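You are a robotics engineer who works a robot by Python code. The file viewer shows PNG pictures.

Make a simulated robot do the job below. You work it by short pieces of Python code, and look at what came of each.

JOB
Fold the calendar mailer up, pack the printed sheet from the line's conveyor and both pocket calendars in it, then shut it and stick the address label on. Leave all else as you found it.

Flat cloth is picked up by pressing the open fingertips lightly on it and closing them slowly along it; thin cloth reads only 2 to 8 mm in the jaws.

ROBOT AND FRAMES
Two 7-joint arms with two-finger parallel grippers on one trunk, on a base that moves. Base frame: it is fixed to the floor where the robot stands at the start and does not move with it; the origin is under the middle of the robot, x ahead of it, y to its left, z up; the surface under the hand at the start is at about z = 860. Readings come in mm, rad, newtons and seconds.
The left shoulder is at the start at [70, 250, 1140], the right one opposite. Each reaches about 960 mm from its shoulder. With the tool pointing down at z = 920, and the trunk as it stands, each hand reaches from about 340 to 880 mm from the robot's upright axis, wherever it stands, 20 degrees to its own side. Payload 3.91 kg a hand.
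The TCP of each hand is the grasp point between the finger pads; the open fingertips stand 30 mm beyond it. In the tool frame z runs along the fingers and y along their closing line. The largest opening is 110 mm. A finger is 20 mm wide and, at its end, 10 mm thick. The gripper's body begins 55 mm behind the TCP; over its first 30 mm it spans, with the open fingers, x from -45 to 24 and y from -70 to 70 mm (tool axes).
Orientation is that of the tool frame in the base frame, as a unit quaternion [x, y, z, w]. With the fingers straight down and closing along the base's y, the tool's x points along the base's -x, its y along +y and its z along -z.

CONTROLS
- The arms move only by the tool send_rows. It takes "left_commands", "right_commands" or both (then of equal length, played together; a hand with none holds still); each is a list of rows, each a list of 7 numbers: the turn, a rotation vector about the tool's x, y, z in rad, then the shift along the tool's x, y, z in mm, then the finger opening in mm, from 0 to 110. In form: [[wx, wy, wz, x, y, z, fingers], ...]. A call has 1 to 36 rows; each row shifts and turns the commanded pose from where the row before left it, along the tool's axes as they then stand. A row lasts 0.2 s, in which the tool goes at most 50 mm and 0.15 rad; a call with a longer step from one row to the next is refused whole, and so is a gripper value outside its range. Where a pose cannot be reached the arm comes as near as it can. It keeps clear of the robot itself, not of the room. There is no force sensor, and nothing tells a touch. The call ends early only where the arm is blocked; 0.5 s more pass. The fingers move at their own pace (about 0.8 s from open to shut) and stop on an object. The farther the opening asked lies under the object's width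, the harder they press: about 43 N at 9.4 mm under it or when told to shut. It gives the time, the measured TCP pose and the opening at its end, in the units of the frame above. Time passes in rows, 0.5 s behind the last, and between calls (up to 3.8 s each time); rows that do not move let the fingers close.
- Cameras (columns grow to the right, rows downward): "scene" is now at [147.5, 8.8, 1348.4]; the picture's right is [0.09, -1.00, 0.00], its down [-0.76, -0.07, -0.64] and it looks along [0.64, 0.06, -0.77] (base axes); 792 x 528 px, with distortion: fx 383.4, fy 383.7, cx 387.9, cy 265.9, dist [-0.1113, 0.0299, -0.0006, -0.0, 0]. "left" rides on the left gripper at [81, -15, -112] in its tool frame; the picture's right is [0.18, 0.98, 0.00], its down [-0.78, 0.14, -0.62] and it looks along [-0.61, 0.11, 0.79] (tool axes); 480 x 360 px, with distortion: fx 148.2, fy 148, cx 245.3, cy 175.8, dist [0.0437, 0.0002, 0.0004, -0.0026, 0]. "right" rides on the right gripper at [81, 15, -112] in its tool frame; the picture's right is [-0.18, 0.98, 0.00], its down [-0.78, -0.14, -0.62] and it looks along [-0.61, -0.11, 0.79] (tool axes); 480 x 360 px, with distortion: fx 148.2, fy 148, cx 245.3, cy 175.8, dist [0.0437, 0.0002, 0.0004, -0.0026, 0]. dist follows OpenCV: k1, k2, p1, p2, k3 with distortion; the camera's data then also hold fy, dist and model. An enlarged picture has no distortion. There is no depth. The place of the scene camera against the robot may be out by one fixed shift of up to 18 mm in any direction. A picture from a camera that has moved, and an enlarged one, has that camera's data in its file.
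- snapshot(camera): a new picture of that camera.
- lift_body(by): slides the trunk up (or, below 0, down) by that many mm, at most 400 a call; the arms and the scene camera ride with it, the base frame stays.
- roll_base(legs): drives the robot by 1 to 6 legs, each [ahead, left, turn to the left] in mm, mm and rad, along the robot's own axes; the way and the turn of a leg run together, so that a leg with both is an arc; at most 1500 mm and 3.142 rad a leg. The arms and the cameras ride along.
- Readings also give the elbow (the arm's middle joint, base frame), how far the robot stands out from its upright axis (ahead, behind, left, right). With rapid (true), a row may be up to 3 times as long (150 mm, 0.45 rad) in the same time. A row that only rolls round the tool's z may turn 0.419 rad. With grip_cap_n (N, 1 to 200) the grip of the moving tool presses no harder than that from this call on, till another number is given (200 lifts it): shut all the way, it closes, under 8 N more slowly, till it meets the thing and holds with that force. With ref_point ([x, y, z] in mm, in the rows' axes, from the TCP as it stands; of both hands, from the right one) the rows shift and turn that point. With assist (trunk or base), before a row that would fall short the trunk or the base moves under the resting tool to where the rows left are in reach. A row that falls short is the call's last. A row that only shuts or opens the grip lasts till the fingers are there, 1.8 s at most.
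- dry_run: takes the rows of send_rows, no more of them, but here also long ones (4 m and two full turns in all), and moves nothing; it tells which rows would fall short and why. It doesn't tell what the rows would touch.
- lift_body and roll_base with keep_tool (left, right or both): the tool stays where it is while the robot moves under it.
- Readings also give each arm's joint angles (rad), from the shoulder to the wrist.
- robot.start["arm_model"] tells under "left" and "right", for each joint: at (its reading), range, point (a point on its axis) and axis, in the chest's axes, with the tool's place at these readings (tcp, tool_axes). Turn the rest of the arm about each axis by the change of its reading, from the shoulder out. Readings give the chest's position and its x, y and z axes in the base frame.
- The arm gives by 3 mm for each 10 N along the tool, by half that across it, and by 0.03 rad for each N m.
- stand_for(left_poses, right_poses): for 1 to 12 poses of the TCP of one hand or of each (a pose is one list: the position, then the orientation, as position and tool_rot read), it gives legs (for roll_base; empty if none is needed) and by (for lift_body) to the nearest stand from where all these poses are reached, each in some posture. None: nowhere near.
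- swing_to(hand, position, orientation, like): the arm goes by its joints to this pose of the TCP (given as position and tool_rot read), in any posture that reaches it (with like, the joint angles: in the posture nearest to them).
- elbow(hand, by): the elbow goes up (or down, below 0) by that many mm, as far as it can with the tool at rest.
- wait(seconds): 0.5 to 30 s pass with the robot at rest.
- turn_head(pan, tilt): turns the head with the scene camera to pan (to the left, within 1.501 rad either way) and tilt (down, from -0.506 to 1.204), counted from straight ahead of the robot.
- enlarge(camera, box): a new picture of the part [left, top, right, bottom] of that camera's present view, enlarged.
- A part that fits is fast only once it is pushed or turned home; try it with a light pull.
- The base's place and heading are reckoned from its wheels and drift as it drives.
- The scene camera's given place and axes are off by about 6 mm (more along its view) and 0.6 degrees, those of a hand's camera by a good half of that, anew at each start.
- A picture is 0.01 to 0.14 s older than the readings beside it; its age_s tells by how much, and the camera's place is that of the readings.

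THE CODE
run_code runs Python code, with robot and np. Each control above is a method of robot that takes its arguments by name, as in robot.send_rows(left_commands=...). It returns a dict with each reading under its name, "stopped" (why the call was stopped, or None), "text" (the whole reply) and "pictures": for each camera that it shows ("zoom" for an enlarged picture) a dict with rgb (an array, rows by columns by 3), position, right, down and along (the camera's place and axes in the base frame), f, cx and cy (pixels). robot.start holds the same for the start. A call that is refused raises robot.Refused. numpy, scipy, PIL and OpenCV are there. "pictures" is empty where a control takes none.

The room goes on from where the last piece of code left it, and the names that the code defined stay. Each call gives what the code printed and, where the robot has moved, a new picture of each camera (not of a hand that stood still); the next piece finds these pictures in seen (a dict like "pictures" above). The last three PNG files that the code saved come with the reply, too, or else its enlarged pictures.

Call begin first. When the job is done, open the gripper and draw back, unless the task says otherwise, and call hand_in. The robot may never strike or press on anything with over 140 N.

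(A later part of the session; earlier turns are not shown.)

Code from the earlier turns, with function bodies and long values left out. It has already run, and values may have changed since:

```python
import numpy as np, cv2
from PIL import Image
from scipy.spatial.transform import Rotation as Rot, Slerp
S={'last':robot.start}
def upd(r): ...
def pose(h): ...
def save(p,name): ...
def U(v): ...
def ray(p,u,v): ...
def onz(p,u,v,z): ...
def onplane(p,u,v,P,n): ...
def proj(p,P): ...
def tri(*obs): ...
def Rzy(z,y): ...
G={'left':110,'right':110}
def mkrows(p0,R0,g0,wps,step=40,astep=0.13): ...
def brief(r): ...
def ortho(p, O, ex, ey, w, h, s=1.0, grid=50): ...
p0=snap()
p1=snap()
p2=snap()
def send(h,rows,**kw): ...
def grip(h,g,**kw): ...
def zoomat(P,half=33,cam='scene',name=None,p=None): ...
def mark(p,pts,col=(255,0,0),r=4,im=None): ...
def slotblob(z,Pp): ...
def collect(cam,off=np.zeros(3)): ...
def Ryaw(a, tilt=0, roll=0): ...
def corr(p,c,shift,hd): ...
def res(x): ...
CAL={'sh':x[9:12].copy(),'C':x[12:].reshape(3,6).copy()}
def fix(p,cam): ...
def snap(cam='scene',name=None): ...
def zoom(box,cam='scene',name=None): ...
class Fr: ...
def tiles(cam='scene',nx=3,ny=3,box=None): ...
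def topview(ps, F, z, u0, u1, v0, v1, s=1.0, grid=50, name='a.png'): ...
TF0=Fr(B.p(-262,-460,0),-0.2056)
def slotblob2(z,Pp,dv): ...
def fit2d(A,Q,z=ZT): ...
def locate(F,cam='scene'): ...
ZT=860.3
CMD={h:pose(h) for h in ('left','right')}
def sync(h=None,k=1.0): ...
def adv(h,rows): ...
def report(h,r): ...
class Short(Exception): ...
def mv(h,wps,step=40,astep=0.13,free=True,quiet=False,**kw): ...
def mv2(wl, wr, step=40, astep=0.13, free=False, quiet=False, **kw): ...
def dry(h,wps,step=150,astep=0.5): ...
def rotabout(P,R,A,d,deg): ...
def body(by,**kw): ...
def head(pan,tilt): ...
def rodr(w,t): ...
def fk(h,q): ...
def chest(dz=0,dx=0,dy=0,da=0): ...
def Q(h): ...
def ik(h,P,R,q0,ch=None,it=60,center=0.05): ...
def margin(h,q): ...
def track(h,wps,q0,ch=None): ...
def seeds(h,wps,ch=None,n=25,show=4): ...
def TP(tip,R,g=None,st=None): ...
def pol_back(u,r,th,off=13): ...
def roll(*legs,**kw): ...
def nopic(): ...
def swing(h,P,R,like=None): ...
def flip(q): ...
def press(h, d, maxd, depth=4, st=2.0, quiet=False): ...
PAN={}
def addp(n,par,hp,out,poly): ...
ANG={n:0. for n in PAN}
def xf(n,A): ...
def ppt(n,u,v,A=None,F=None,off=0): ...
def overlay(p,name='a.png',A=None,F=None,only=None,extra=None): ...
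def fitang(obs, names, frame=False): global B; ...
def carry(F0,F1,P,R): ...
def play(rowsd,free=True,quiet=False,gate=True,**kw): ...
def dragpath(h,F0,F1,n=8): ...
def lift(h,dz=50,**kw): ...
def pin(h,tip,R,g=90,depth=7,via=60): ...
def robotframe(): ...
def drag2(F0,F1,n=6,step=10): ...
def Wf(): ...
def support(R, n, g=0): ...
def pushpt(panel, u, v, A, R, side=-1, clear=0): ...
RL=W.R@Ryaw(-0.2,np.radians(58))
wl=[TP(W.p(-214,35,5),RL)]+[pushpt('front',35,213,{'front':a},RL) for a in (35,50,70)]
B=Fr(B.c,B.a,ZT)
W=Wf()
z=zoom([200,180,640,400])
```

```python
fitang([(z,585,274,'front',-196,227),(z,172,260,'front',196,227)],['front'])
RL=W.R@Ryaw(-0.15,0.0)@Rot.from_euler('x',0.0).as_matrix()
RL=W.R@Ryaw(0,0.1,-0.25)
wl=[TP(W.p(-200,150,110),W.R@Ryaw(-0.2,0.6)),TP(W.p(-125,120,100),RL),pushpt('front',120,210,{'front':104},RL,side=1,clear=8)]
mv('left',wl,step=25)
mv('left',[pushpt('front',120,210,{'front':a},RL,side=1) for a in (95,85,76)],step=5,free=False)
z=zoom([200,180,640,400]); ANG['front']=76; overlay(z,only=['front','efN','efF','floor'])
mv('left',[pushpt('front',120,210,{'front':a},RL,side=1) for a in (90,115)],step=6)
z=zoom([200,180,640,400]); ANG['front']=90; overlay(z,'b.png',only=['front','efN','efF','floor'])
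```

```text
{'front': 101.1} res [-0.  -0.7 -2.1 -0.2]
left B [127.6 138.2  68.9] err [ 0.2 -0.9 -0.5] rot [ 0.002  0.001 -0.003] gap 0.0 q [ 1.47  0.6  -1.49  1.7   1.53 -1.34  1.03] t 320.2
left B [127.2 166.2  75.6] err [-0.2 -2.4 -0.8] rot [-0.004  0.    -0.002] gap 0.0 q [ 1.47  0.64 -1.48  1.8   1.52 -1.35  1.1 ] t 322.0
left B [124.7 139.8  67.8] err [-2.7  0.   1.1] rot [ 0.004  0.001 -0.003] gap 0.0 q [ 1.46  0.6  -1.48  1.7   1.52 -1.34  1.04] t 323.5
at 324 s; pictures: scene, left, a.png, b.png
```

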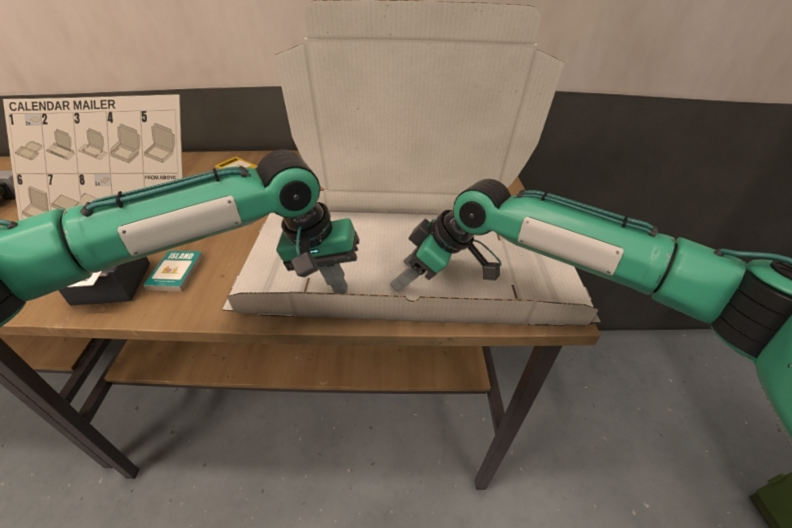

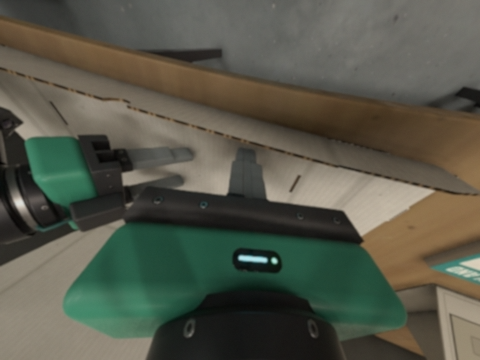

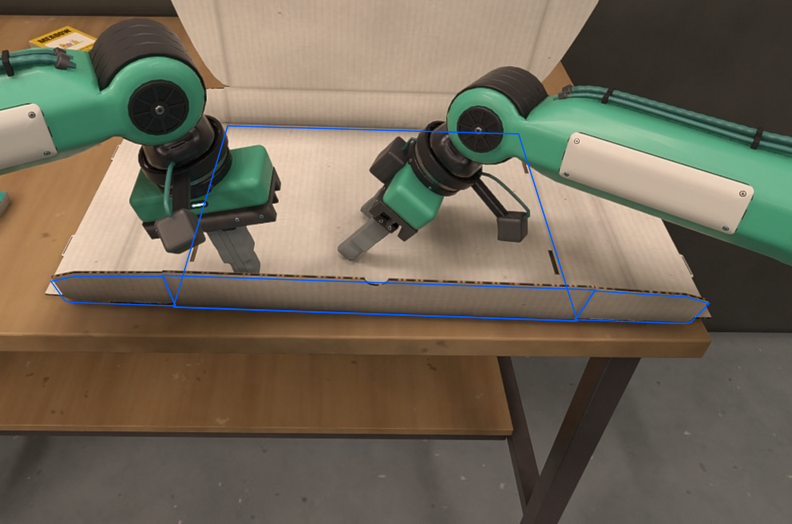

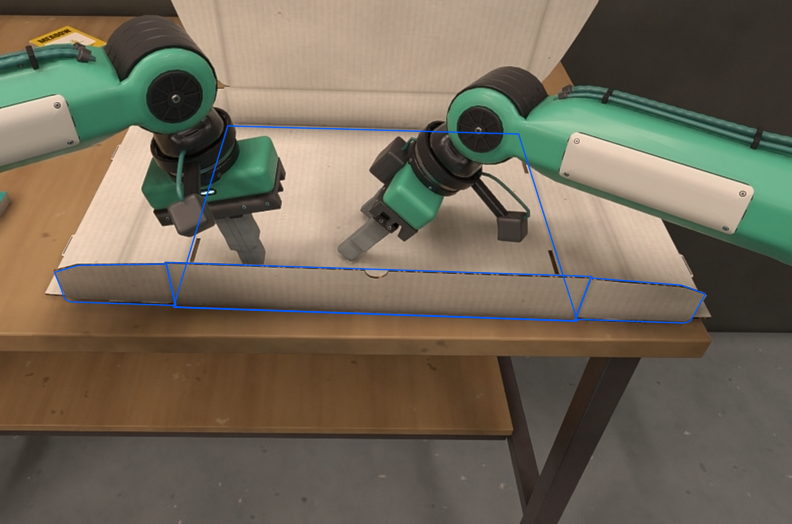

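```python
ANG['front']=90; ANG['back']=95
lift('left',70,quiet=True)
RE=W.R@Ryaw(np.radians(-50),0.3)
def earpath(name,u,v,angs,Rf,clear0=12):
    out=[]
    for i,a in enumerate(angs):
        R=Rf(a) if callable(Rf) else Rf
        out.append(pushpt(name,u,v,{name:a},R,clear=clear0 if i==0 else 0))
    return out
wl=earpath('efF',272,196,[0,0,15,30,45,60,75,90,105,122],RE)
mv('left',[(wl[0][0]+[0,0,70],RE),wl[0]],step=25)
mv('left',wl[1:],step=8,free=False)
z=zoom([180,200,460,380]); ANG['efF']=122; overlay(z,only=['front','efF','floor'])
mv('left',earpath('efF',272,196,[110,95,80,65],RE,0),step=8)
lift('left',70,quiet=True)
z=zoom([180,200,460,380]); ANG['efF']=90; overlay(z,'b.png',only=['front','efF','floor'])
```

```text
left B [277.8 198.2  62.8] err [-1.   1.8  1.8] rot [-0.002  0.001 -0.002] gap 0.0 q [ 1.4   1.02 -1.46  1.97  1.46 -1.27  0.04] t 327.6
left B [174.5 100.4  59.1] err [ 1.4  0.7 -1.9] rot [-0.001 -0.002  0.001] gap 0.0 q [ 1.42  0.66 -1.47  1.63  1.42 -1.28  0.07] t 334.0
left B [246.9 106.7  59.2] err [ 1.2 -0.2 -1.8] rot [-0.003  0.003 -0.   ] gap 0.0 q [ 1.39  0.8  -1.43  1.67  1.46 -1.29 -0.05] t 336.9
at 338 s; pictures: scene, left, a.png, b.png
```

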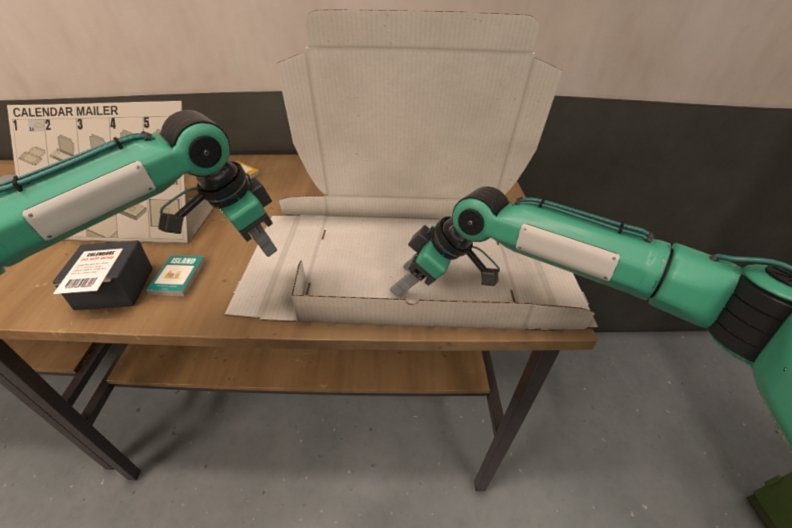

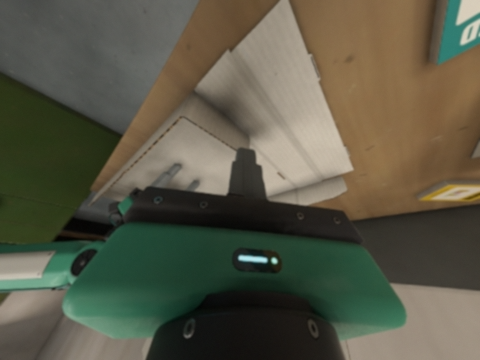

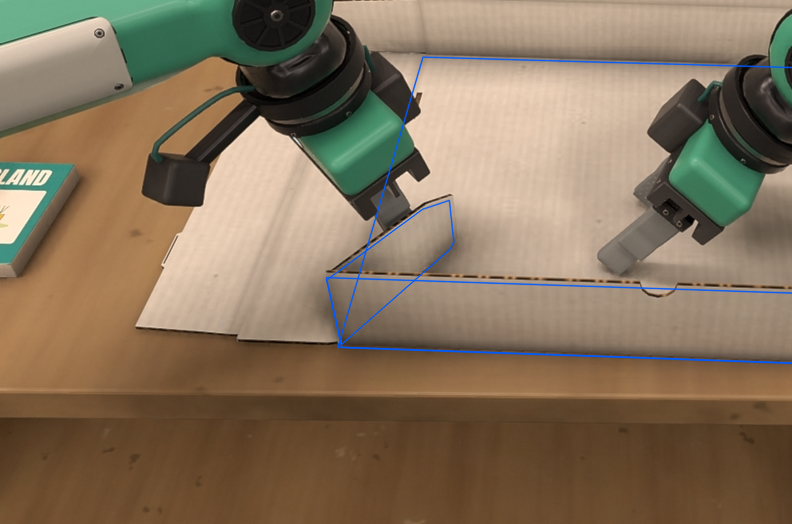

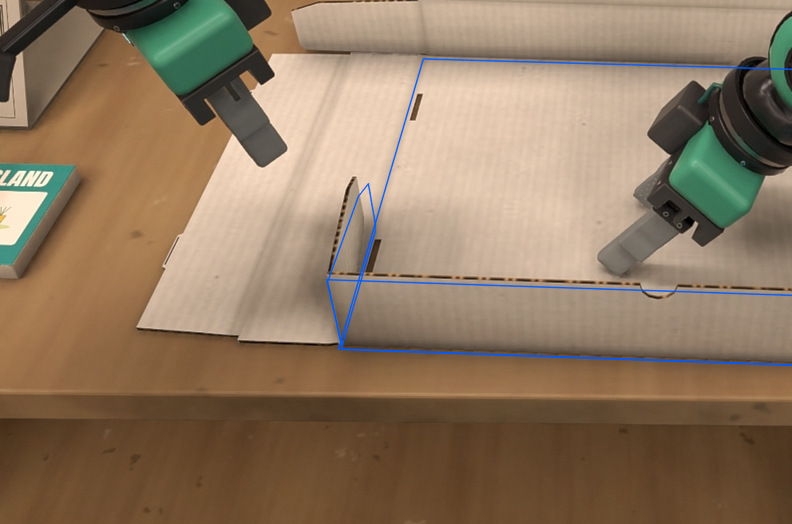

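```python
ANG['efF']=85
lift('right',110,quiet=True)
RE=W.R@Ryaw(np.radians(50),0.3)
mv('right',[TP(W.p(-150,-270,130),RE,0)],step=30)
mv('left',[TP(W.p(-50,120,130),W.R@Ryaw(np.radians(-70),0.5),60)],step=30,quiet=True)
B=locate(B); B=Fr(B.c,B.a,ZT); W=Wf()
pin('left',W.p(-50,0,2),W.R@Ryaw(np.radians(-70),0.5),g=60,depth=6,via=70)
wr=earpath('efN',-272,196,[0,0,15,30,45,60,75,90,105,124],RE)
mv('right',[(wr[0][0]+[0,0,70],RE),wr[0]],step=25,quiet=True)
mv('right',wr[1:],step=8,free=False)
mv('right',earpath('efN',-272,196,[110,95,80,65],RE,0),step=8,quiet=True)
lift('right',70,quiet=True)
z=zoom([400,200,680,380]); ANG['efN']=90; overlay(z,'b.png',only=['front','efN','floor'])
```

```text
right B [-277.6  156.8  158.7] err [-0.8  1.1  0. ] rot [ 0.005 -0.005  0.002] gap 0.2 q [ 1.53  1.09 -1.38  1.87  1.61 -1.42 -0.05] t 342.9
 slots 4
 fit res [1.3 0.3 0.7 0.8]
 moved [-0.3 -2.8] -0.0052 Fr([ 578.7 -260.6  860.5],1.3255)
left pressed: went 14.0 lag 7.4 tip [-0.4 48.4  6.1]
right B [-168.8  102.2   62.1] err [1.7 1.4 1.1] rot [-0.001 -0.002 -0.001] gap 0.2 q [ 1.39  0.79 -1.42  1.7   1.43 -1.3   0.06] t 358.4
at 362 s; pictures: scene, right, left, b.png
```

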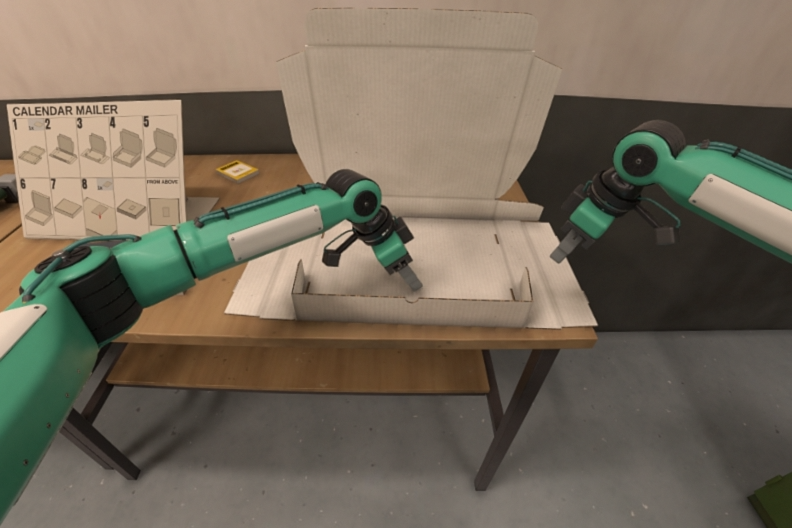

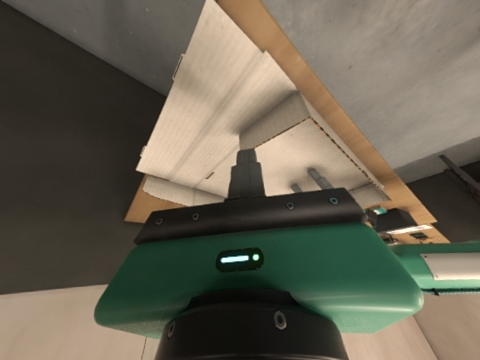

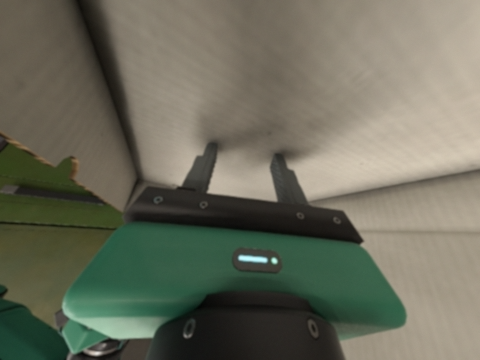

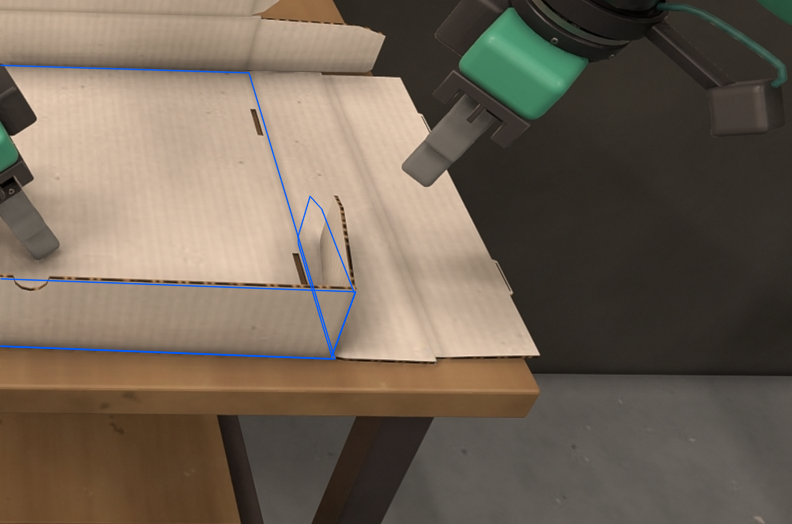

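```python
wr=earpath('efN',-272,196,[75,90,105,118,128],RE,8)
mv('right',[wr[0]],step=25,quiet=True)
mv('right',wr[1:],step=8,free=False)
mv('right',earpath('efN',-272,196,[110,95,80,65],RE,0),step=10,quiet=True)
lift('right',70,quiet=True)
z=zoom([400,200,680,380]); ANG['efN']=90; overlay(z,'b.png',only=['front','efN','floor'])
```

```text
right B [-166.1  104.4   60.9] err [-0.7  1.  -0.1] rot [-0.     0.008 -0.002] gap 0.2 q [ 1.39  0.78 -1.43  1.7   1.42 -1.31  0.07] t 365.8
at 369 s; pictures: scene, b.png
```

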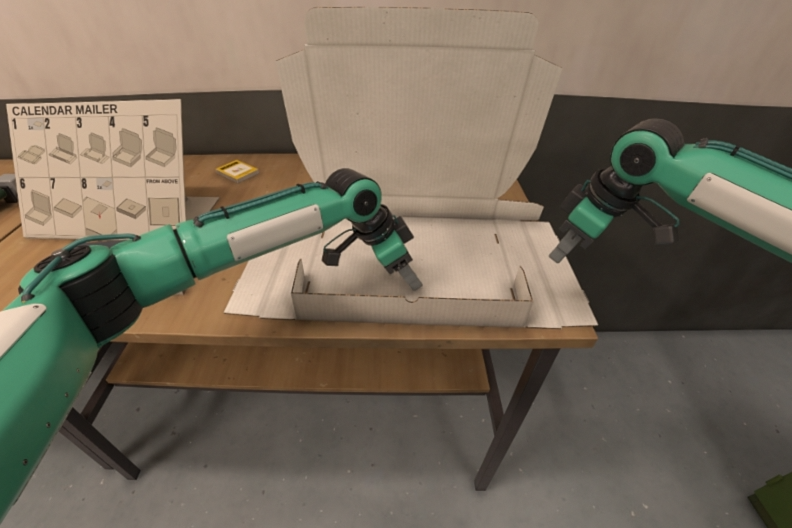

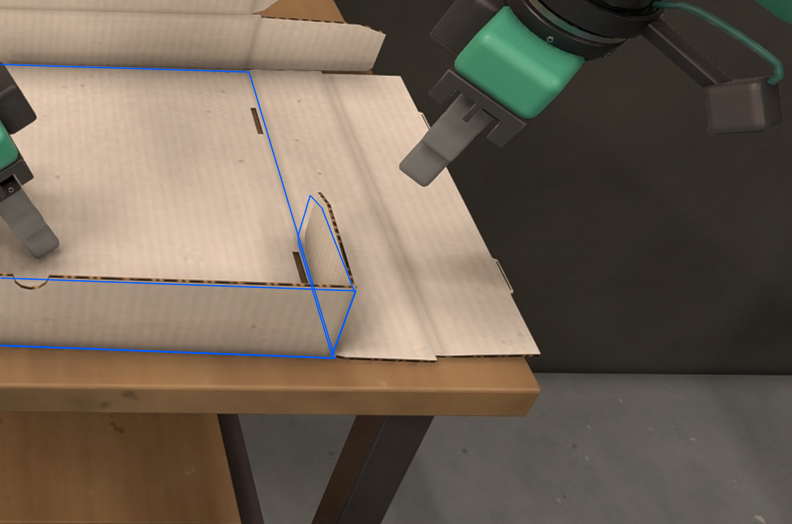

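```python
ANG['efN']=87
B1=Fr(TF0.p(130,300,0),B.a,ZT)
mv('left',dragpath('left',B,B1,2),step=8,free=False)
lift('left',140,quiet=True)
mv2([TP(W.p(-170,180,200),W.R@Ryaw(-0.9,0.5),60)],[TP(W.p(-170,-290,200),W.R@Ryaw(0.9,0.4),0)],step=30,free=True)
roll([100,-30,0])
head(0,0.8)
B=locate(B1); B=Fr(B.c,B.a,ZT); W=Wf(); print(TF0.inv(B.c),B.a-TF0.a, robotframe().inv(B.c))
z=zoom([180,0,680,400]); overlay(z)
```

```text
left B [  1.  119.8  33.8] err [-0.9 -5.1  8.7] rot [-0.008  0.013  0.007] gap 59.4 q [ 1.32  0.4  -1.45  1.57  1.39 -1.08 -0.11] t 371.5
left B [190.1 180.3 224.7] err [-1.2  1.4 -1.6] rot [-0.002  0.004 -0.006] gap 60.0 q [ 1.55  0.87 -1.26  1.95  1.59 -1.34  0.14] t 375.8
right B [-301.   178.7  227.5] err [-1.8  1.4 -0.1] rot [-0.    -0.003 -0.002] gap 0.2 q [ 1.56  1.18 -1.25  1.91  1.72 -1.47 -0.11] t 375.8
base [-60.8, -120.5, -0.208] None
 slots 4
 fit res [0.4 0.4 0.4 0.3]
 moved [ 0.7 -1.8] 0.0042 Fr([ 509.6 -254.3  860.5],1.3297)
[131.874 300.668  -0.2  ] 1.535280904234893 [585.947 -13.126   0.   ]
at 379 s; pictures: scene, right, left, a.png
```

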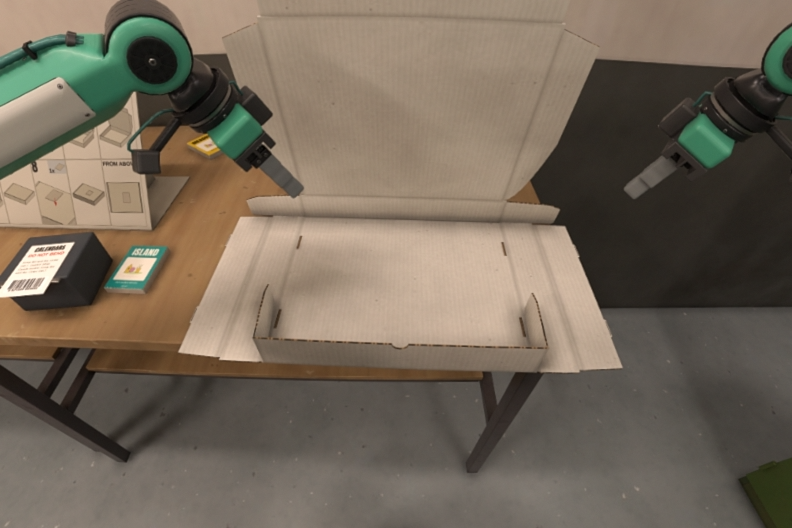

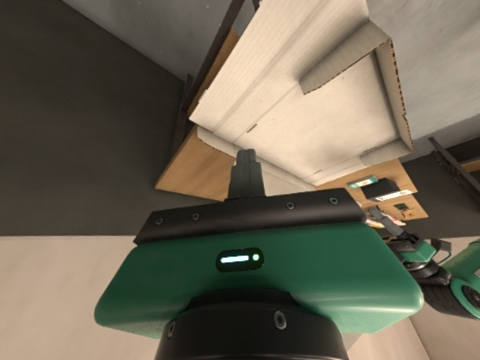

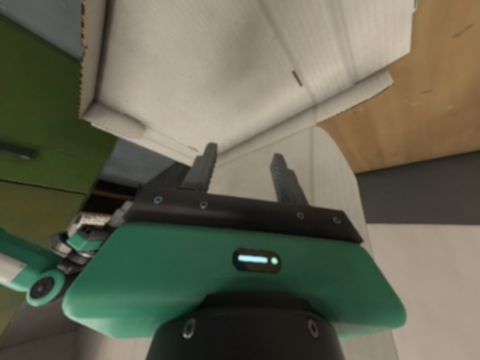

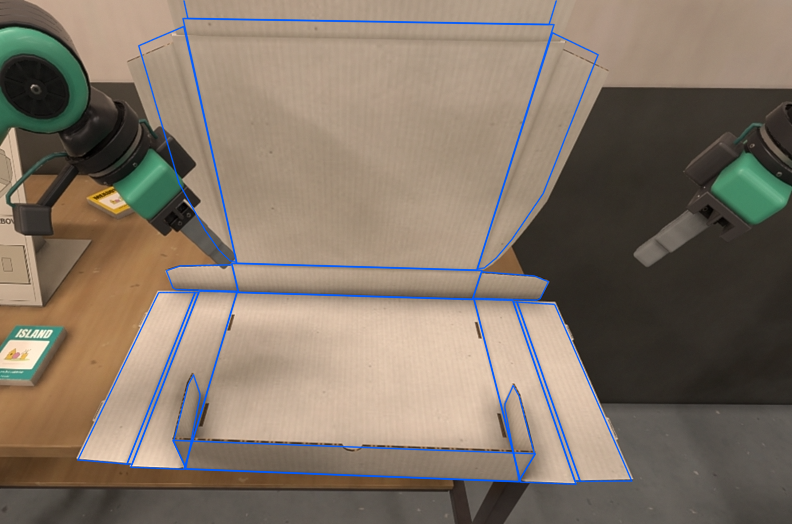

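```python
def handboxes(h,g):
    s=15 if h=='right' else -15
    return {'f1':((-10,10),(g/2,g/2+10),(5,30)),'f2':((-10,10),(-g/2-10,-g/2),(5,30)),
     'f1u':((-10,10),(g/2,g/2+15),(-55,5)),'f2u':((-10,10),(-g/2-15,-g/2),(-55,5)),
     'body':((-24,24),(-70,70),(-72,-55)),'house':((-28,28),(-66,66),(-118,-72)),'motor':((-52,-24),(-22,22),(-118,-68)),
     'flange':((-42,42),(-42,42),(-160,-118)),'wrist':((-52,52),(-52,52),(-240,-160)),
     'cam':((72,112),(s-20,s+22),(-146,-104))}
def boxpts(b,st=8):
    ax=[np.linspace(a,c,max(2,int(np.ceil((c-a)/st))+1)) for a,c in b]
    g=np.stack(np.meshgrid(*ax,indexing='ij'),-1); m=np.zeros(g.shape[:3],bool)
    m[[0,-1]]=1; m[:,[0,-1]]=1; m[:,:,[0,-1]]=1; return g[m]
def drawhand(p,h,im,P=None,R=None,g=None):
    if P is None: P,R=pose(h); g=S['last'][h+'_finger_gap']
    for n,b in handboxes(h,g).items():
        C=np.array([[x,y,z] for x in b[0] for y in b[1] for z in b[2]]); uv=proj(p,P+C@R.T)
        for i in range(8):
            for j in (1,2,4):
                if not i&j: cv2.line(im,tuple(uv[i].round().astype(int).tolist()),tuple(uv[i|j].round().astype(int).tolist()),(255,0,0),1,cv2.LINE_AA)
    return im
for h,bx,nm in (('left',[60,0,360,220],'a.png'),('right',[560,20,792,230],'b.png')):
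    zz=zoom(bx); Image.fromarray(drawhand(zz,h,np.ascontiguousarray(zz['rgb']).copy())).save(nm)
```

```text
at 379 s; pictures: a.png, b.png
```

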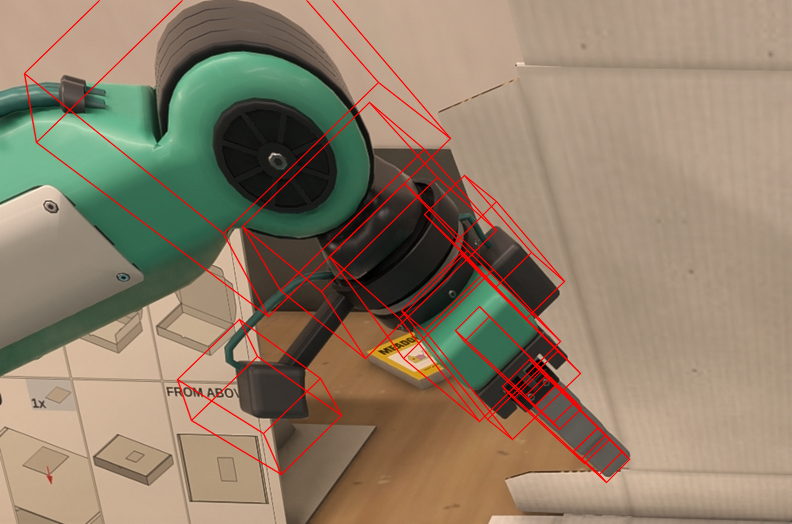

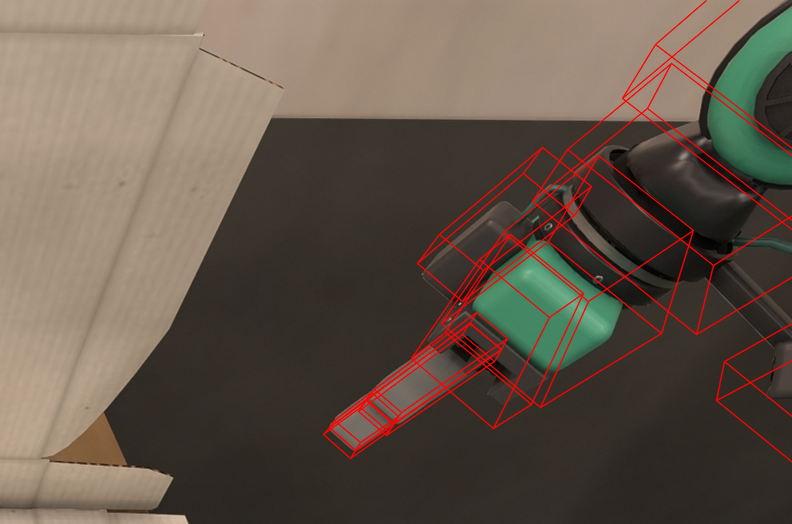

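```python
from scipy.spatial import cKDTree
from matplotlib.path import Path as MPath
```

```text
Traceback (most recent call last):
  File "code64", line 3, in <module>
    from matplotlib.path import Path as MPath
ModuleNotFoundError: No module named 'matplotlib'
at 379 s; pictures: none, as the robot has not moved
```

```python
from scipy.spatial import cKDTree
def polypts(poly,st=5):
    P=poly[:,:2].astype(np.float32); lo=P.min(0);hi=P.max(0); out=[]
    for x in np.arange(lo[0],hi[0]+.1,st):
        for y in np.arange(lo[1],hi[1]+.1,st):
            if cv2.pointPolygonTest(P,(float(x),float(y)),False)>=0: out.append((x,y,0))
    for a,b in zip(poly,np.roll(poly,-1,0)): out+=list(np.linspace(a,b,int(np.linalg.norm(b-a)/st)+2))
    return np.array(out)
PP={n:polypts(PAN[n][3]) for n in PAN}
def handpts(h,P,R,g,parts=None):
    L=[];N=[]
    for n,b in handboxes(h,g).items():
        if parts and n not in parts: continue
        q=boxpts(b)
        if n=='wrist': q=np.array([0,0,-190])+58*(q-[0,0,-200])/np.linalg.norm(q-[0,0,-200],axis=1)[:,None]
        if n=='flange': q[:,:2]*=(np.minimum(1,44/np.maximum(1e-6,np.linalg.norm(q[:,:2],axis=1))))[:,None]
        L.append(P+q@R.T); N+=[n]*len(q)
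    return np.concatenate(L),np.array(N)
OBST={}
def clear(h,wps,As=None,other=True,thr=15,g=None,skip=('f1','f2')):
    g=G[h] if g is None else g; oh='left' if h=='right' else 'right'; res={}
    ot=cKDTree(handpts(oh,*CMD[oh],G[oh])[0]) if other is True else (cKDTree(handpts(oh,*other)[0]) if other else None)
    for i,w in enumerate(wps):
        A=dict(ANG); A.update(As[i] if As else {}); g=w[2] if len(w)>2 and w[2] is not None else g
        X,N=handpts(h,w[0],w[1],g); m=~np.isin(N,skip); X=X[m];N=N[m]; T=cKDTree(X)
        def rec(k,d,part):
            if d<thr and (k not in res or d<res[k][0]): res[k]=(round(float(d)),str(part),i)
        for n in PAN:
            R,t=xf(n,A); d,j=T.query(B.p(PP[n]@R.T+t),distance_upper_bound=thr+1); k=d.argmin()
            if np.isfinite(d[k]): rec(n,d[k],N[j[k]])
        for n,pts in OBST.items():
            d,j=T.query(pts,distance_upper_bound=thr+30); k=d.argmin()
            if np.isfinite(d[k]): rec(n,d[k],N[j[k]])
        Y=TF0.inv(X); d=np.linalg.norm(np.maximum(0,np.c_[-Y[:,0],-Y[:,1],Y[:,2]]),axis=1); rec('table',d.min(),N[d.argmin()])
        if ot is not None: d,_=ot.query(X); rec('otherhand',d.min(),N[d.argmin()])
    print(h,'clear:',res)
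ANG['back']=97; ANG['lid']=3
fitang([(z,174,42,'lid',188,-553),(z,565,42,'lid',-188,-553),(z,607,69,'dustN',-242,-528),(z,127,61,'dustF',242,-528),(z,484,270,'back',-196,-228.5),(z,231,263,'back',196,-228.5)],['back','lid'])
Lpin=TP(W.p(-10,70,6),W.R@Ryaw(np.radians(-45),0.5),60)
clear('left',[Lpin])
RP=W.R@Ryaw(0.3,np.radians(45))
angs=[100,100,90,80,70]
wr=[pushpt('lid',-120,-280,{'back':a,'lid':0},RP,side=1,clear=25 if i==0 else 0) for i,a in enumerate(angs)]
clear('right',wr,[{'back':a,'lid':0} for a in angs],other=Lpin)
def Rear(s):
    return lambda a: W.R@Ryaw(-s*np.radians(np.clip(85-a*0.72,10,90)),0.5,s*np.clip(0.2-a*0.001,0,1)*1.0)
angs=[0,0,15,30,45,60,75,90,105,118,128]
wr=earpath('ebN',-275,-196,angs,Rear(-1))
for w_,a in zip(wr,angs): print(a,W.inv(w_[0]+30*w_[1][:,2]).round(0),(w_[1][:,2]@W.R).round(2))
ANG['back']=90;ANG['lid']=2
clear('right',wr,[{'ebN':a} for a in angs],other=Lpin)
dry('right',wr)
```

```text
{'back': 95.4, 'lid': 7.0} res [-2.  -7.8 -1.6  0.6  2.1  4.3  0.3  1.7 -4.1  0.1  0.3 -0. ]
left clear: {}
right clear: {'lid': (12, 'f2u', 1)}
0 [ 185. -275.   34.] [ 0.24  0.45 -0.86]
0 [ 173. -275.   33.] [ 0.24  0.45 -0.86]
15 [ 152. -275.   31.] [ 0.31  0.4  -0.86]
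30 [ 132. -270.   29.] [ 0.36  0.35 -0.86]
45 [ 114. -260.   28.] [ 0.41  0.28 -0.87]
60 [ 100. -245.   26.] [ 0.45  0.21 -0.87]
75 [  89. -228.   25.] [ 0.47  0.14 -0.87]
90 [  83. -209.   25.] [ 0.49  0.06 -0.87]
105 [  83. -188.   25.] [ 0.49 -0.01 -0.87]
118 [  86. -171.   25.] [ 0.48  0.   -0.87]
128 [  92. -158.   26.] [ 0.48  0.01 -0.88]
right clear: {'ebN': (1, 'f1u', 0)}
right 12 rows: every row is in reach
at 379 s; pictures: scene
```

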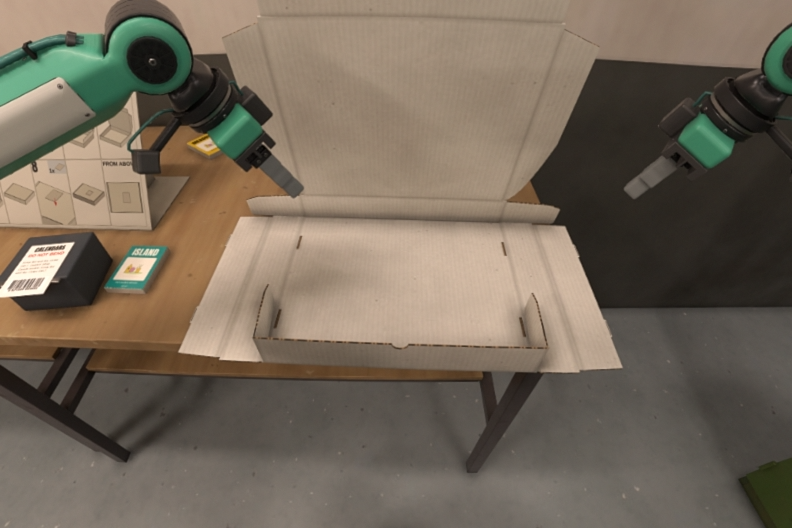

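```python
def Rear(s):
    return lambda a: W.R@Ryaw(-s*np.radians(np.clip(85-a*0.72,10,90)),0.55,-s*np.clip(0.25-a*0.0005,0,1))
wr=earpath('ebN',-277,-200,angs,Rear(-1),clear0=14)
for w_,a in zip(wr,angs): print(a,W.inv(w_[0]+30*w_[1][:,2]).round(0),(w_[1][:,2]@W.R).round(2))
clear('right',wr,[{'ebN':a} for a in angs],other=Lpin,thr=25)
dry('right',wr)
```

```text
0 [ 190. -277.   36.] [-0.2   0.53 -0.83]
0 [ 176. -277.   36.] [-0.2   0.53 -0.83]
15 [ 154. -277.   36.] [-0.09  0.55 -0.83]
30 [ 133. -271.   36.] [ 0.02  0.56 -0.83]
45 [ 115. -261.   36.] [ 0.13  0.54 -0.83]
60 [ 100. -246.   36.] [ 0.23  0.5  -0.83]
75 [  90. -228.   36.] [ 0.33  0.44 -0.83]
90 [  84. -208.   36.] [ 0.41  0.37 -0.83]
105 [  84. -187.   36.] [ 0.47  0.28 -0.84]
118 [  88. -169.   36.] [ 0.47  0.28 -0.84]
128 [  94. -156.   36.] [ 0.47  0.27 -0.84]
right clear: {'ebN': (6, 'f1u', 1)}
right 12 rows: every row is in reach
at 379 s; pictures: scene
```

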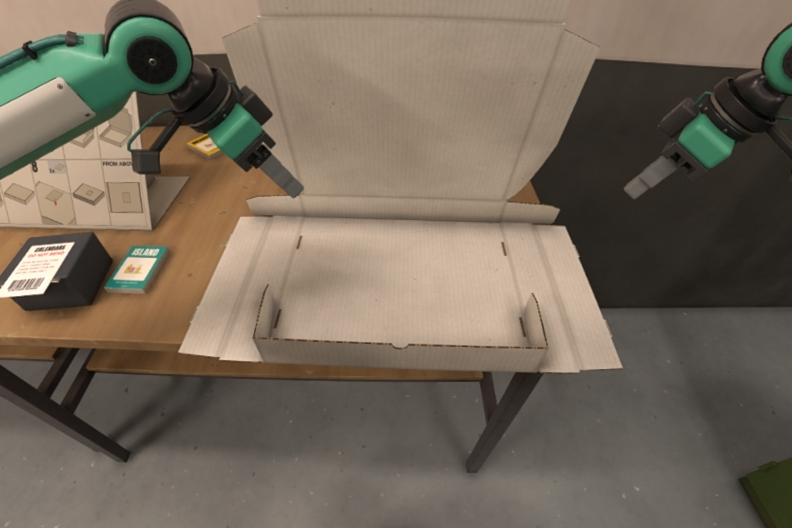

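```python
ANG['back']=96;ANG['lid']=6
pin('left',W.p(-10,70,2),W.R@Ryaw(np.radians(-45),0.5),g=60,depth=6,via=110)
wr=[pushpt('lid',-120,-250,{'back':a,'lid':3},RP,side=1,clear=25 if i==0 else 0) for i,a in enumerate([96,96,88,80,70])]
mv('right',[TP(W.p(20,-170,150),RP),wr[0]],step=30,quiet=True)
mv('right',wr[1:],step=6,free=False)
mv('right',[wr[2],wr[1],wr[0],TP(W.p(20,-200,150),RP)],step=8)
head(0,0.7)
z=zoom([180,0,680,400],name='a.png')
```

```text
left pressed: went 12.0 lag 7.3 tip [70.4  9.9  7.8]
right B [-124.9 -164.7  104. ] err [ 1.3  0.7 -1. ] rot [-0.003 -0.002  0.002] gap 0.2 q [ 1.38  0.65 -1.4   1.66  0.86 -1.06  0.86] t 390.5
right B [-205.5    0.5  171.9] err [0.7 0.3 0.7] rot [-0.003 -0.001 -0.001] gap 0.2 q [ 1.43  1.04 -1.33  2.22  0.95 -1.23  0.97] t 396.6
at 398 s; pictures: scene, right, left, a.png
```

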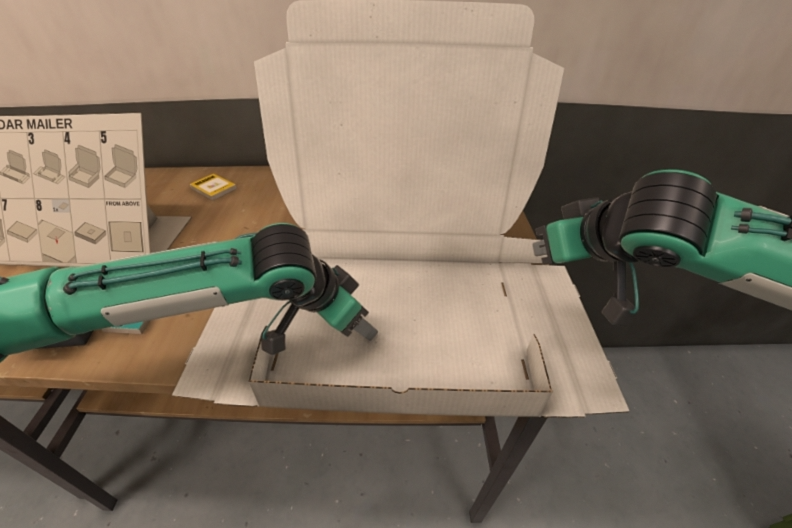

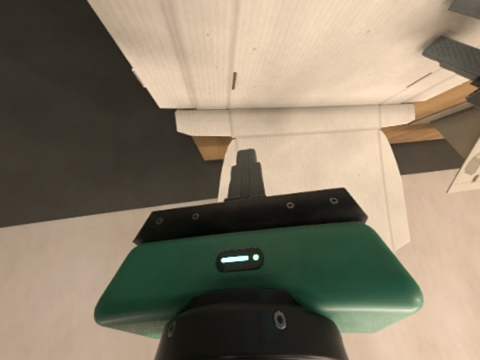

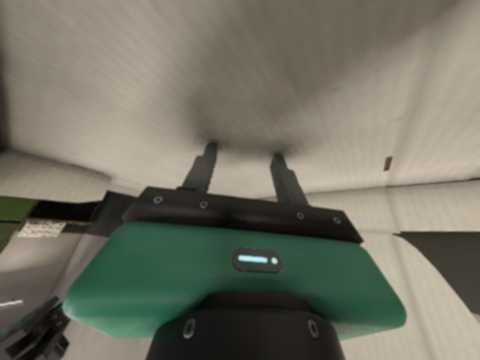

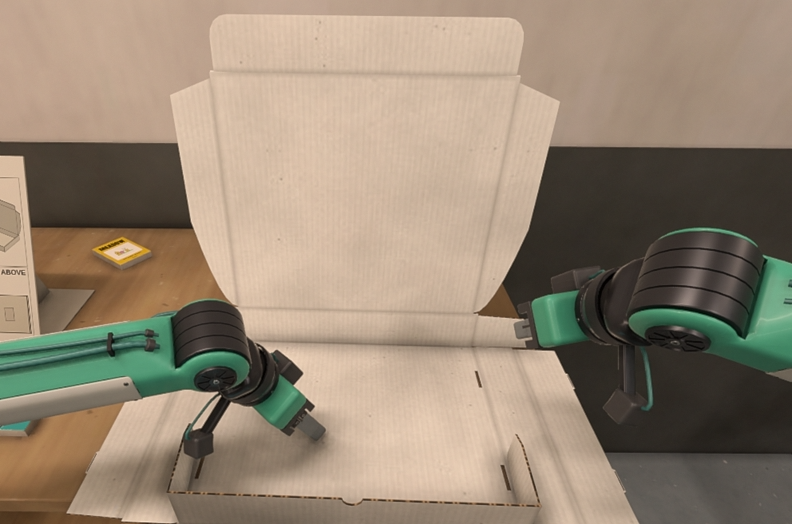

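```python
fitang([(z,479,379,'floor',-192,-87.8),(z,506,477,'floor',-192,87.8),(z,198,468,'floor',192,87.8),(z,210,70,'lid',188,-553),(z,521,75,'lid',-188,-553),(z,560,101,'dustN',-242,-528),(z,170,96,'dustF',242,-528),(z,473,313,'back',-196,-228.5)],['back','lid'],frame=True)
W=Wf()
wr=earpath('ebN',-277,-200,angs,Rear(-1),clear0=18)
mv('right',[TP(W.p(60,-320,140),W.R@Ryaw(0.9,0.6)),(wr[0][0]+W.d(0,-50,70),wr[0][1])],step=30)
pr=snap('right'); zz=zoom([140,0,400,195],'right'); overlay(zz)
```

```text
frame moved [ 0.2 -0.8] 0.0017
{'back': 78.6, 'lid': 5.1} res [-2.6  0.8 -1.8  0.5  3.6 -1.6 -0.8  4.4 -2.7  3.9 -1.   1.7 -0.8 -0.5  6.7 -0.6]
GATE right 11 right hand would fall short: row 11 (row 11: the arm is stretched; short by 5.0 mm and 0.017 rad; no clear posture reaches the last pose from here; it does with the base 100.0 mm ahead and 0.0 to the left; it does with the tool turned by [-0.14, -0.419, -0.279] rad about the base axes; with assist the robot looks for a place from which the rows are in reach)
Traceback (most recent call last):
  File "code68", line 5, in <module>
    mv('right',[TP(W.p(60,-320,140),W.R@Ryaw(0.9,0.6)),(wr[0][0]+W.d(0,-50,70),wr[0][1])],step=30)
    ~~^^^^^^^^^^^^^^^^^^^^^^^^^^^^^^^^^^^^^^^^^^^^^^^^^^^^^^^^^^^^^^^^^^^^^^^^^^^^^^^^^^^^^^^^^^^^
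  File "code17", line 35, in mv
    return play({h:rows},free,quiet,**kw)
  File "code44", line 17, in play
    if 'every row' not in t: print('GATE',h,len(rows),t); raise Short()
                                                          ^^^^^^^^^^^^^
Short
at 398 s; pictures: scene
```

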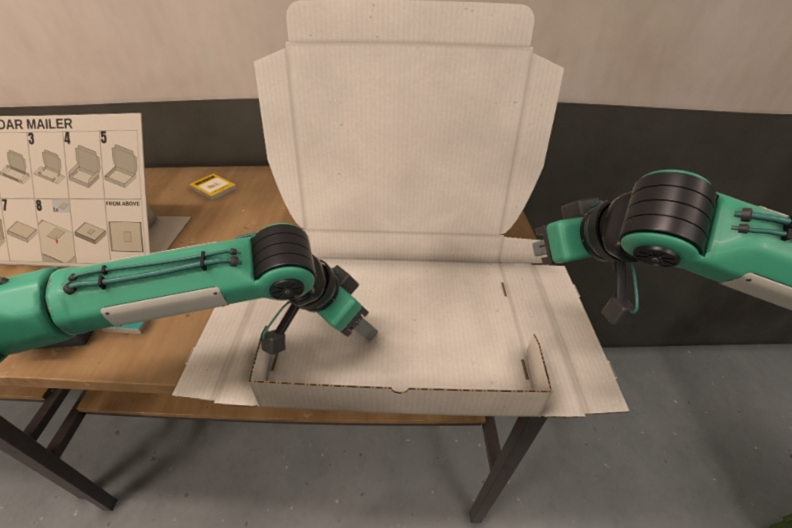

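```python
def Rear(s):
    return lambda a: W.R@Ryaw(-s*np.radians(np.clip(75-a*0.62,10,90)),0.55,-s*np.clip(0.25-a*0.0005,0,1))
ANG['back']=80;ANG['lid']=4
wr=earpath('ebN',-277,-200,angs,Rear(-1),clear0=16)
app=[TP(W.p(60,-300,140),W.R@Ryaw(0.9,0.6)),(wr[0][0]+W.d(0,-10,55),wr[0][1])]
clear('right',app+wr,[{},{}]+[{'ebN':a} for a in angs],thr=20)
dry('right',app+wr)
mv('right',app,step=30)
zz=zoom([140,0,400,195],'right'); overlay(zz)
```

```text
right clear: {'ebN': (4, 'f1u', 6)}
right 15 rows: every row is in reach
right B [-302.9 -202.1  110.7] err [ 0.7 -0.9 -0.1] rot [ 0.001 -0.     0.004] gap 0.2 q [ 1.47  0.53 -1.3   0.61  1.94 -1.67 -1.24] t 400.3
at 400 s; pictures: scene, right, a.png
```

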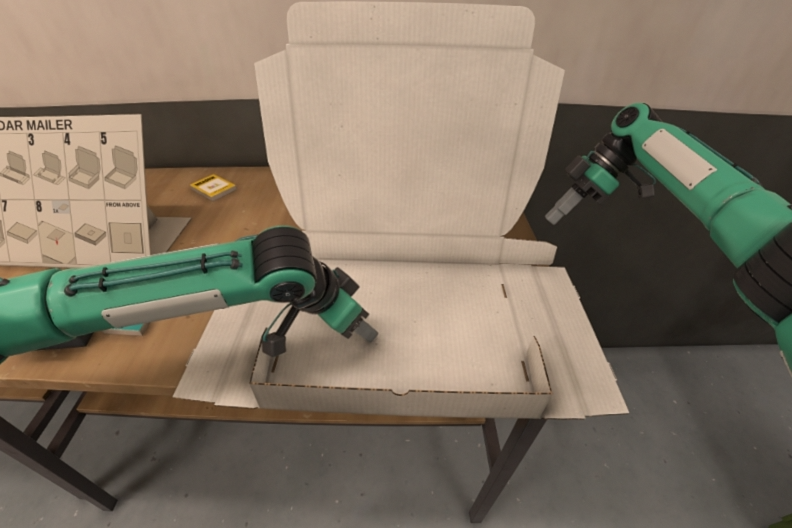

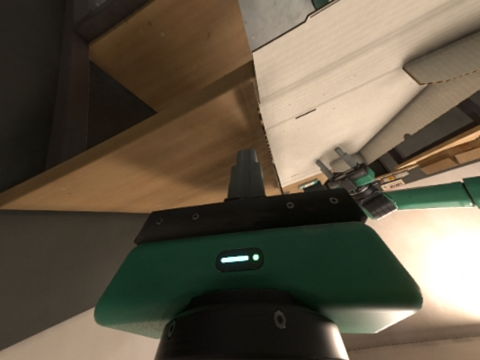

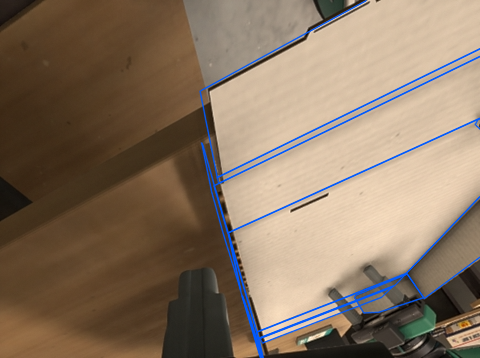

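```python
mv('right',[wr[0]],step=15,quiet=True)
mv('right',wr[1:],step=8,free=False)
z=zoom([400,180,680,380]); ANG['ebN']=128; overlay(z,'a.png',only=['back','ebN','floor'])
mv('right',earpath('ebN',-277,-200,[112,95,80,65],Rear(-1),0),step=10,quiet=True)
p,R=CMD['right']; mv('right',[(p+W.d(-30,-20,40),R),(p+W.d(-100,-70,100),R)],quiet=True)
z=zoom([400,180,680,380]); ANG['ebN']=90; overlay(z,'b.png',only=['back','ebN','floor'])
```

```text
right B [-163.9  -85.3   72.1] err [-0.6  1.7 -1.1] rot [ 0.003 -0.003 -0.001] gap 0.2 q [ 1.4   0.82 -1.48  1.81  1.15 -1.07  0.87] t 408.2
at 413 s; pictures: scene, right, a.png, b.png
```

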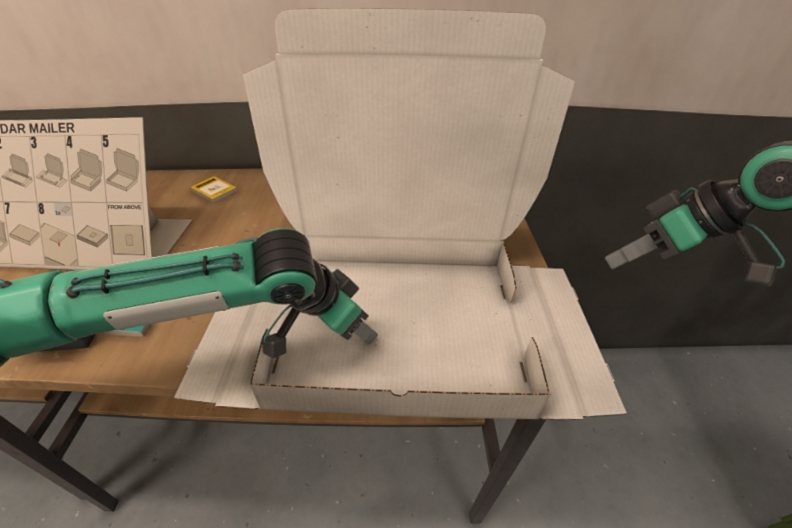

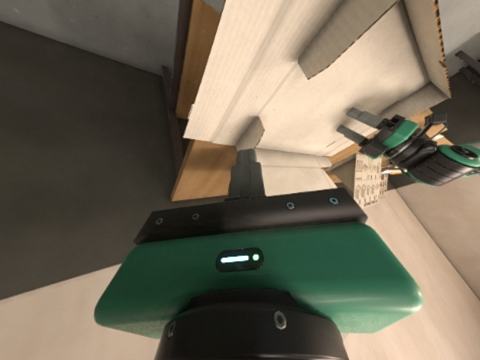

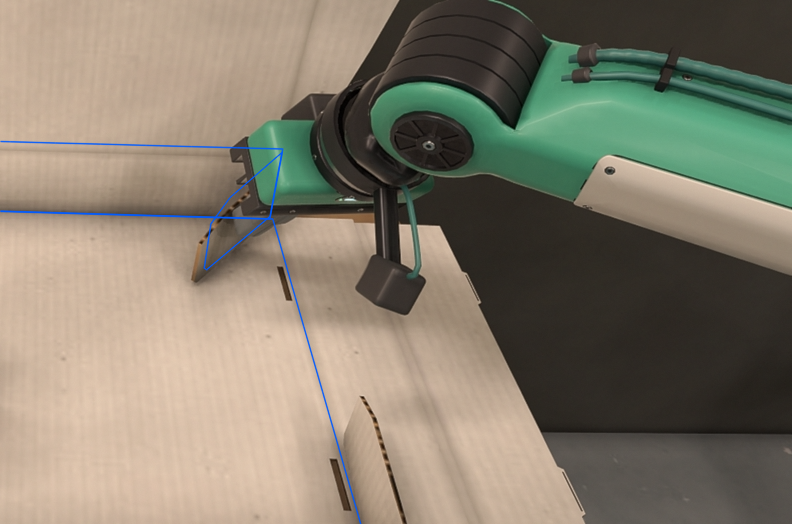

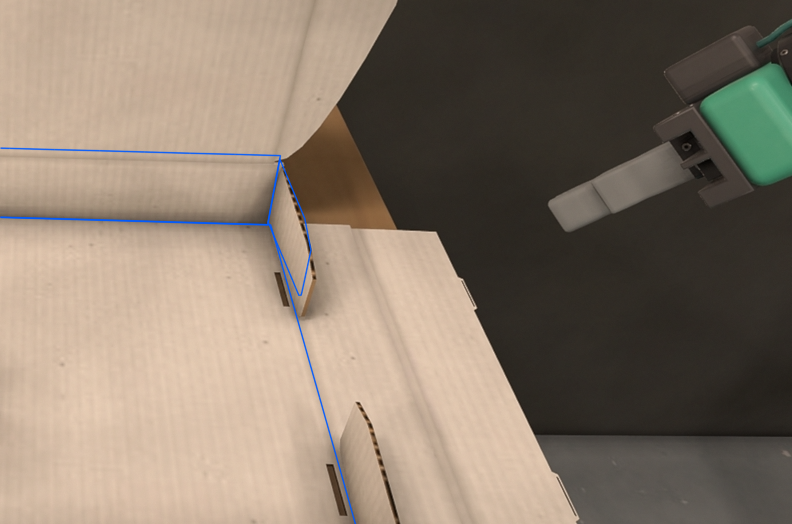

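```python
def fix0(p): return corr(p,CAL['C'][0],CAL['sh'],0)
q0,q1,q2=fix0(p0),fix0(p1),fix0(p2)
tr=tri((q0,173,45),(q1,165,93),(q2,184,87)); br=onz(q0,193,222,ZT); bl=onz(q2,33,243,ZT)
print(tr,TF0.inv(tr[0]),TF0.inv(br),TF0.inv(bl))
tr=tr[0]
OBST['board']=np.array([br+(bl-br)*a+(tr-br)*b for a in np.linspace(0,1,40) for b in np.linspace(0,1,30)])
pc=[tri((q0,*a),(q2,*b)) for a,b in (((139,226),(167,250)),((125,289),(160,296)))]
for a in pc: print(a,TF0.inv(a[0]))
print(TF0.inv(onz(q0,142,308,ZT)),TF0.inv(onz(q0,158,256,ZT)),TF0.inv(onz(q0,62,313,ZT)))
OBST['printer']=np.array([TF0.p(x,y,z_) for x in np.arange(40,240,10) for y in np.arange(820,980,10) for z_ in (40,85)])
ANG['ebN']=87; ANG['back']=90; ANG['lid']=3
Rpin=TP(W.p(-10,-60,6),W.R@Ryaw(np.radians(45),0.5),60)
wl=earpath('ebF',277,-200,angs,Rear(1),clear0=16)
app=[TP(W.p(20,280,150),W.R@Ryaw(-0.9,0.6),0),(wl[0][0]+W.d(0,10,55),wl[0][1])]
clear('left',app+wl,[{},{}]+[{'ebF':a} for a in angs],thr=40,other=Rpin)
dry('left',app+wl)
c,C=chest()
for a in track('left',app+wl[:4],Q('left')): print(a[0].round(2),round(a[1]),TF0.inv(c+C@a[3][3]).round(0),TF0.inv(c+C@a[3][5]).round(0))
```

```text
(array([ 875.456,  170.248, 1128.683]), [0.7, 0.7, 0.3]) [403.336 791.006 268.183] [263.36  806.698  -0.2  ] [ 276.989 1229.549   -0.2  ]
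(array([664.405, 269.384, 932.822]), [1.1, 1.1]) [176.49  844.968  72.322]
(array([643.37 , 339.309, 819.181]), [4.3, 4.3]) [141.623 909.125 -41.319]
[ 67.196 831.334  -0.2  ] [177.799 844.603  -0.2  ] [ 59.276 964.458  -0.2  ]
left clear: {'board': (28, 'cam', 1), 'ebF': (6, 'f2u', 3), 'efF': (38, 'cam', 11)}
left 15 rows: every row is in reach
[ 1.46  1.11 -1.31  1.87  1.68 -1.14 -0.19] 0 [-192.  915.  272.] [ 88. 680. 331.]
[ 1.51  0.38 -1.36  0.42  1.97 -1.7  -1.33] 0 [ -8. 695. 268.] [363. 702. 273.]
[ 1.44  0.36 -1.37  0.4   1.97 -1.63 -1.37] 0 [ -7. 686. 241.] [363. 692. 218.]
[ 1.41  0.46 -1.36  0.6   1.97 -1.59 -1.28] 0 [-22. 724. 235.] [347. 693. 218.]
[ 1.37  0.63 -1.35  0.94  1.97 -1.42 -1.  ] 0 [-57. 785. 227.] [303. 696. 218.]
[ 1.35  0.75 -1.36  1.18  1.93 -1.27 -0.75] 0 [-86. 823. 226.] [260. 690. 218.]
at 413 s; pictures: scene
```

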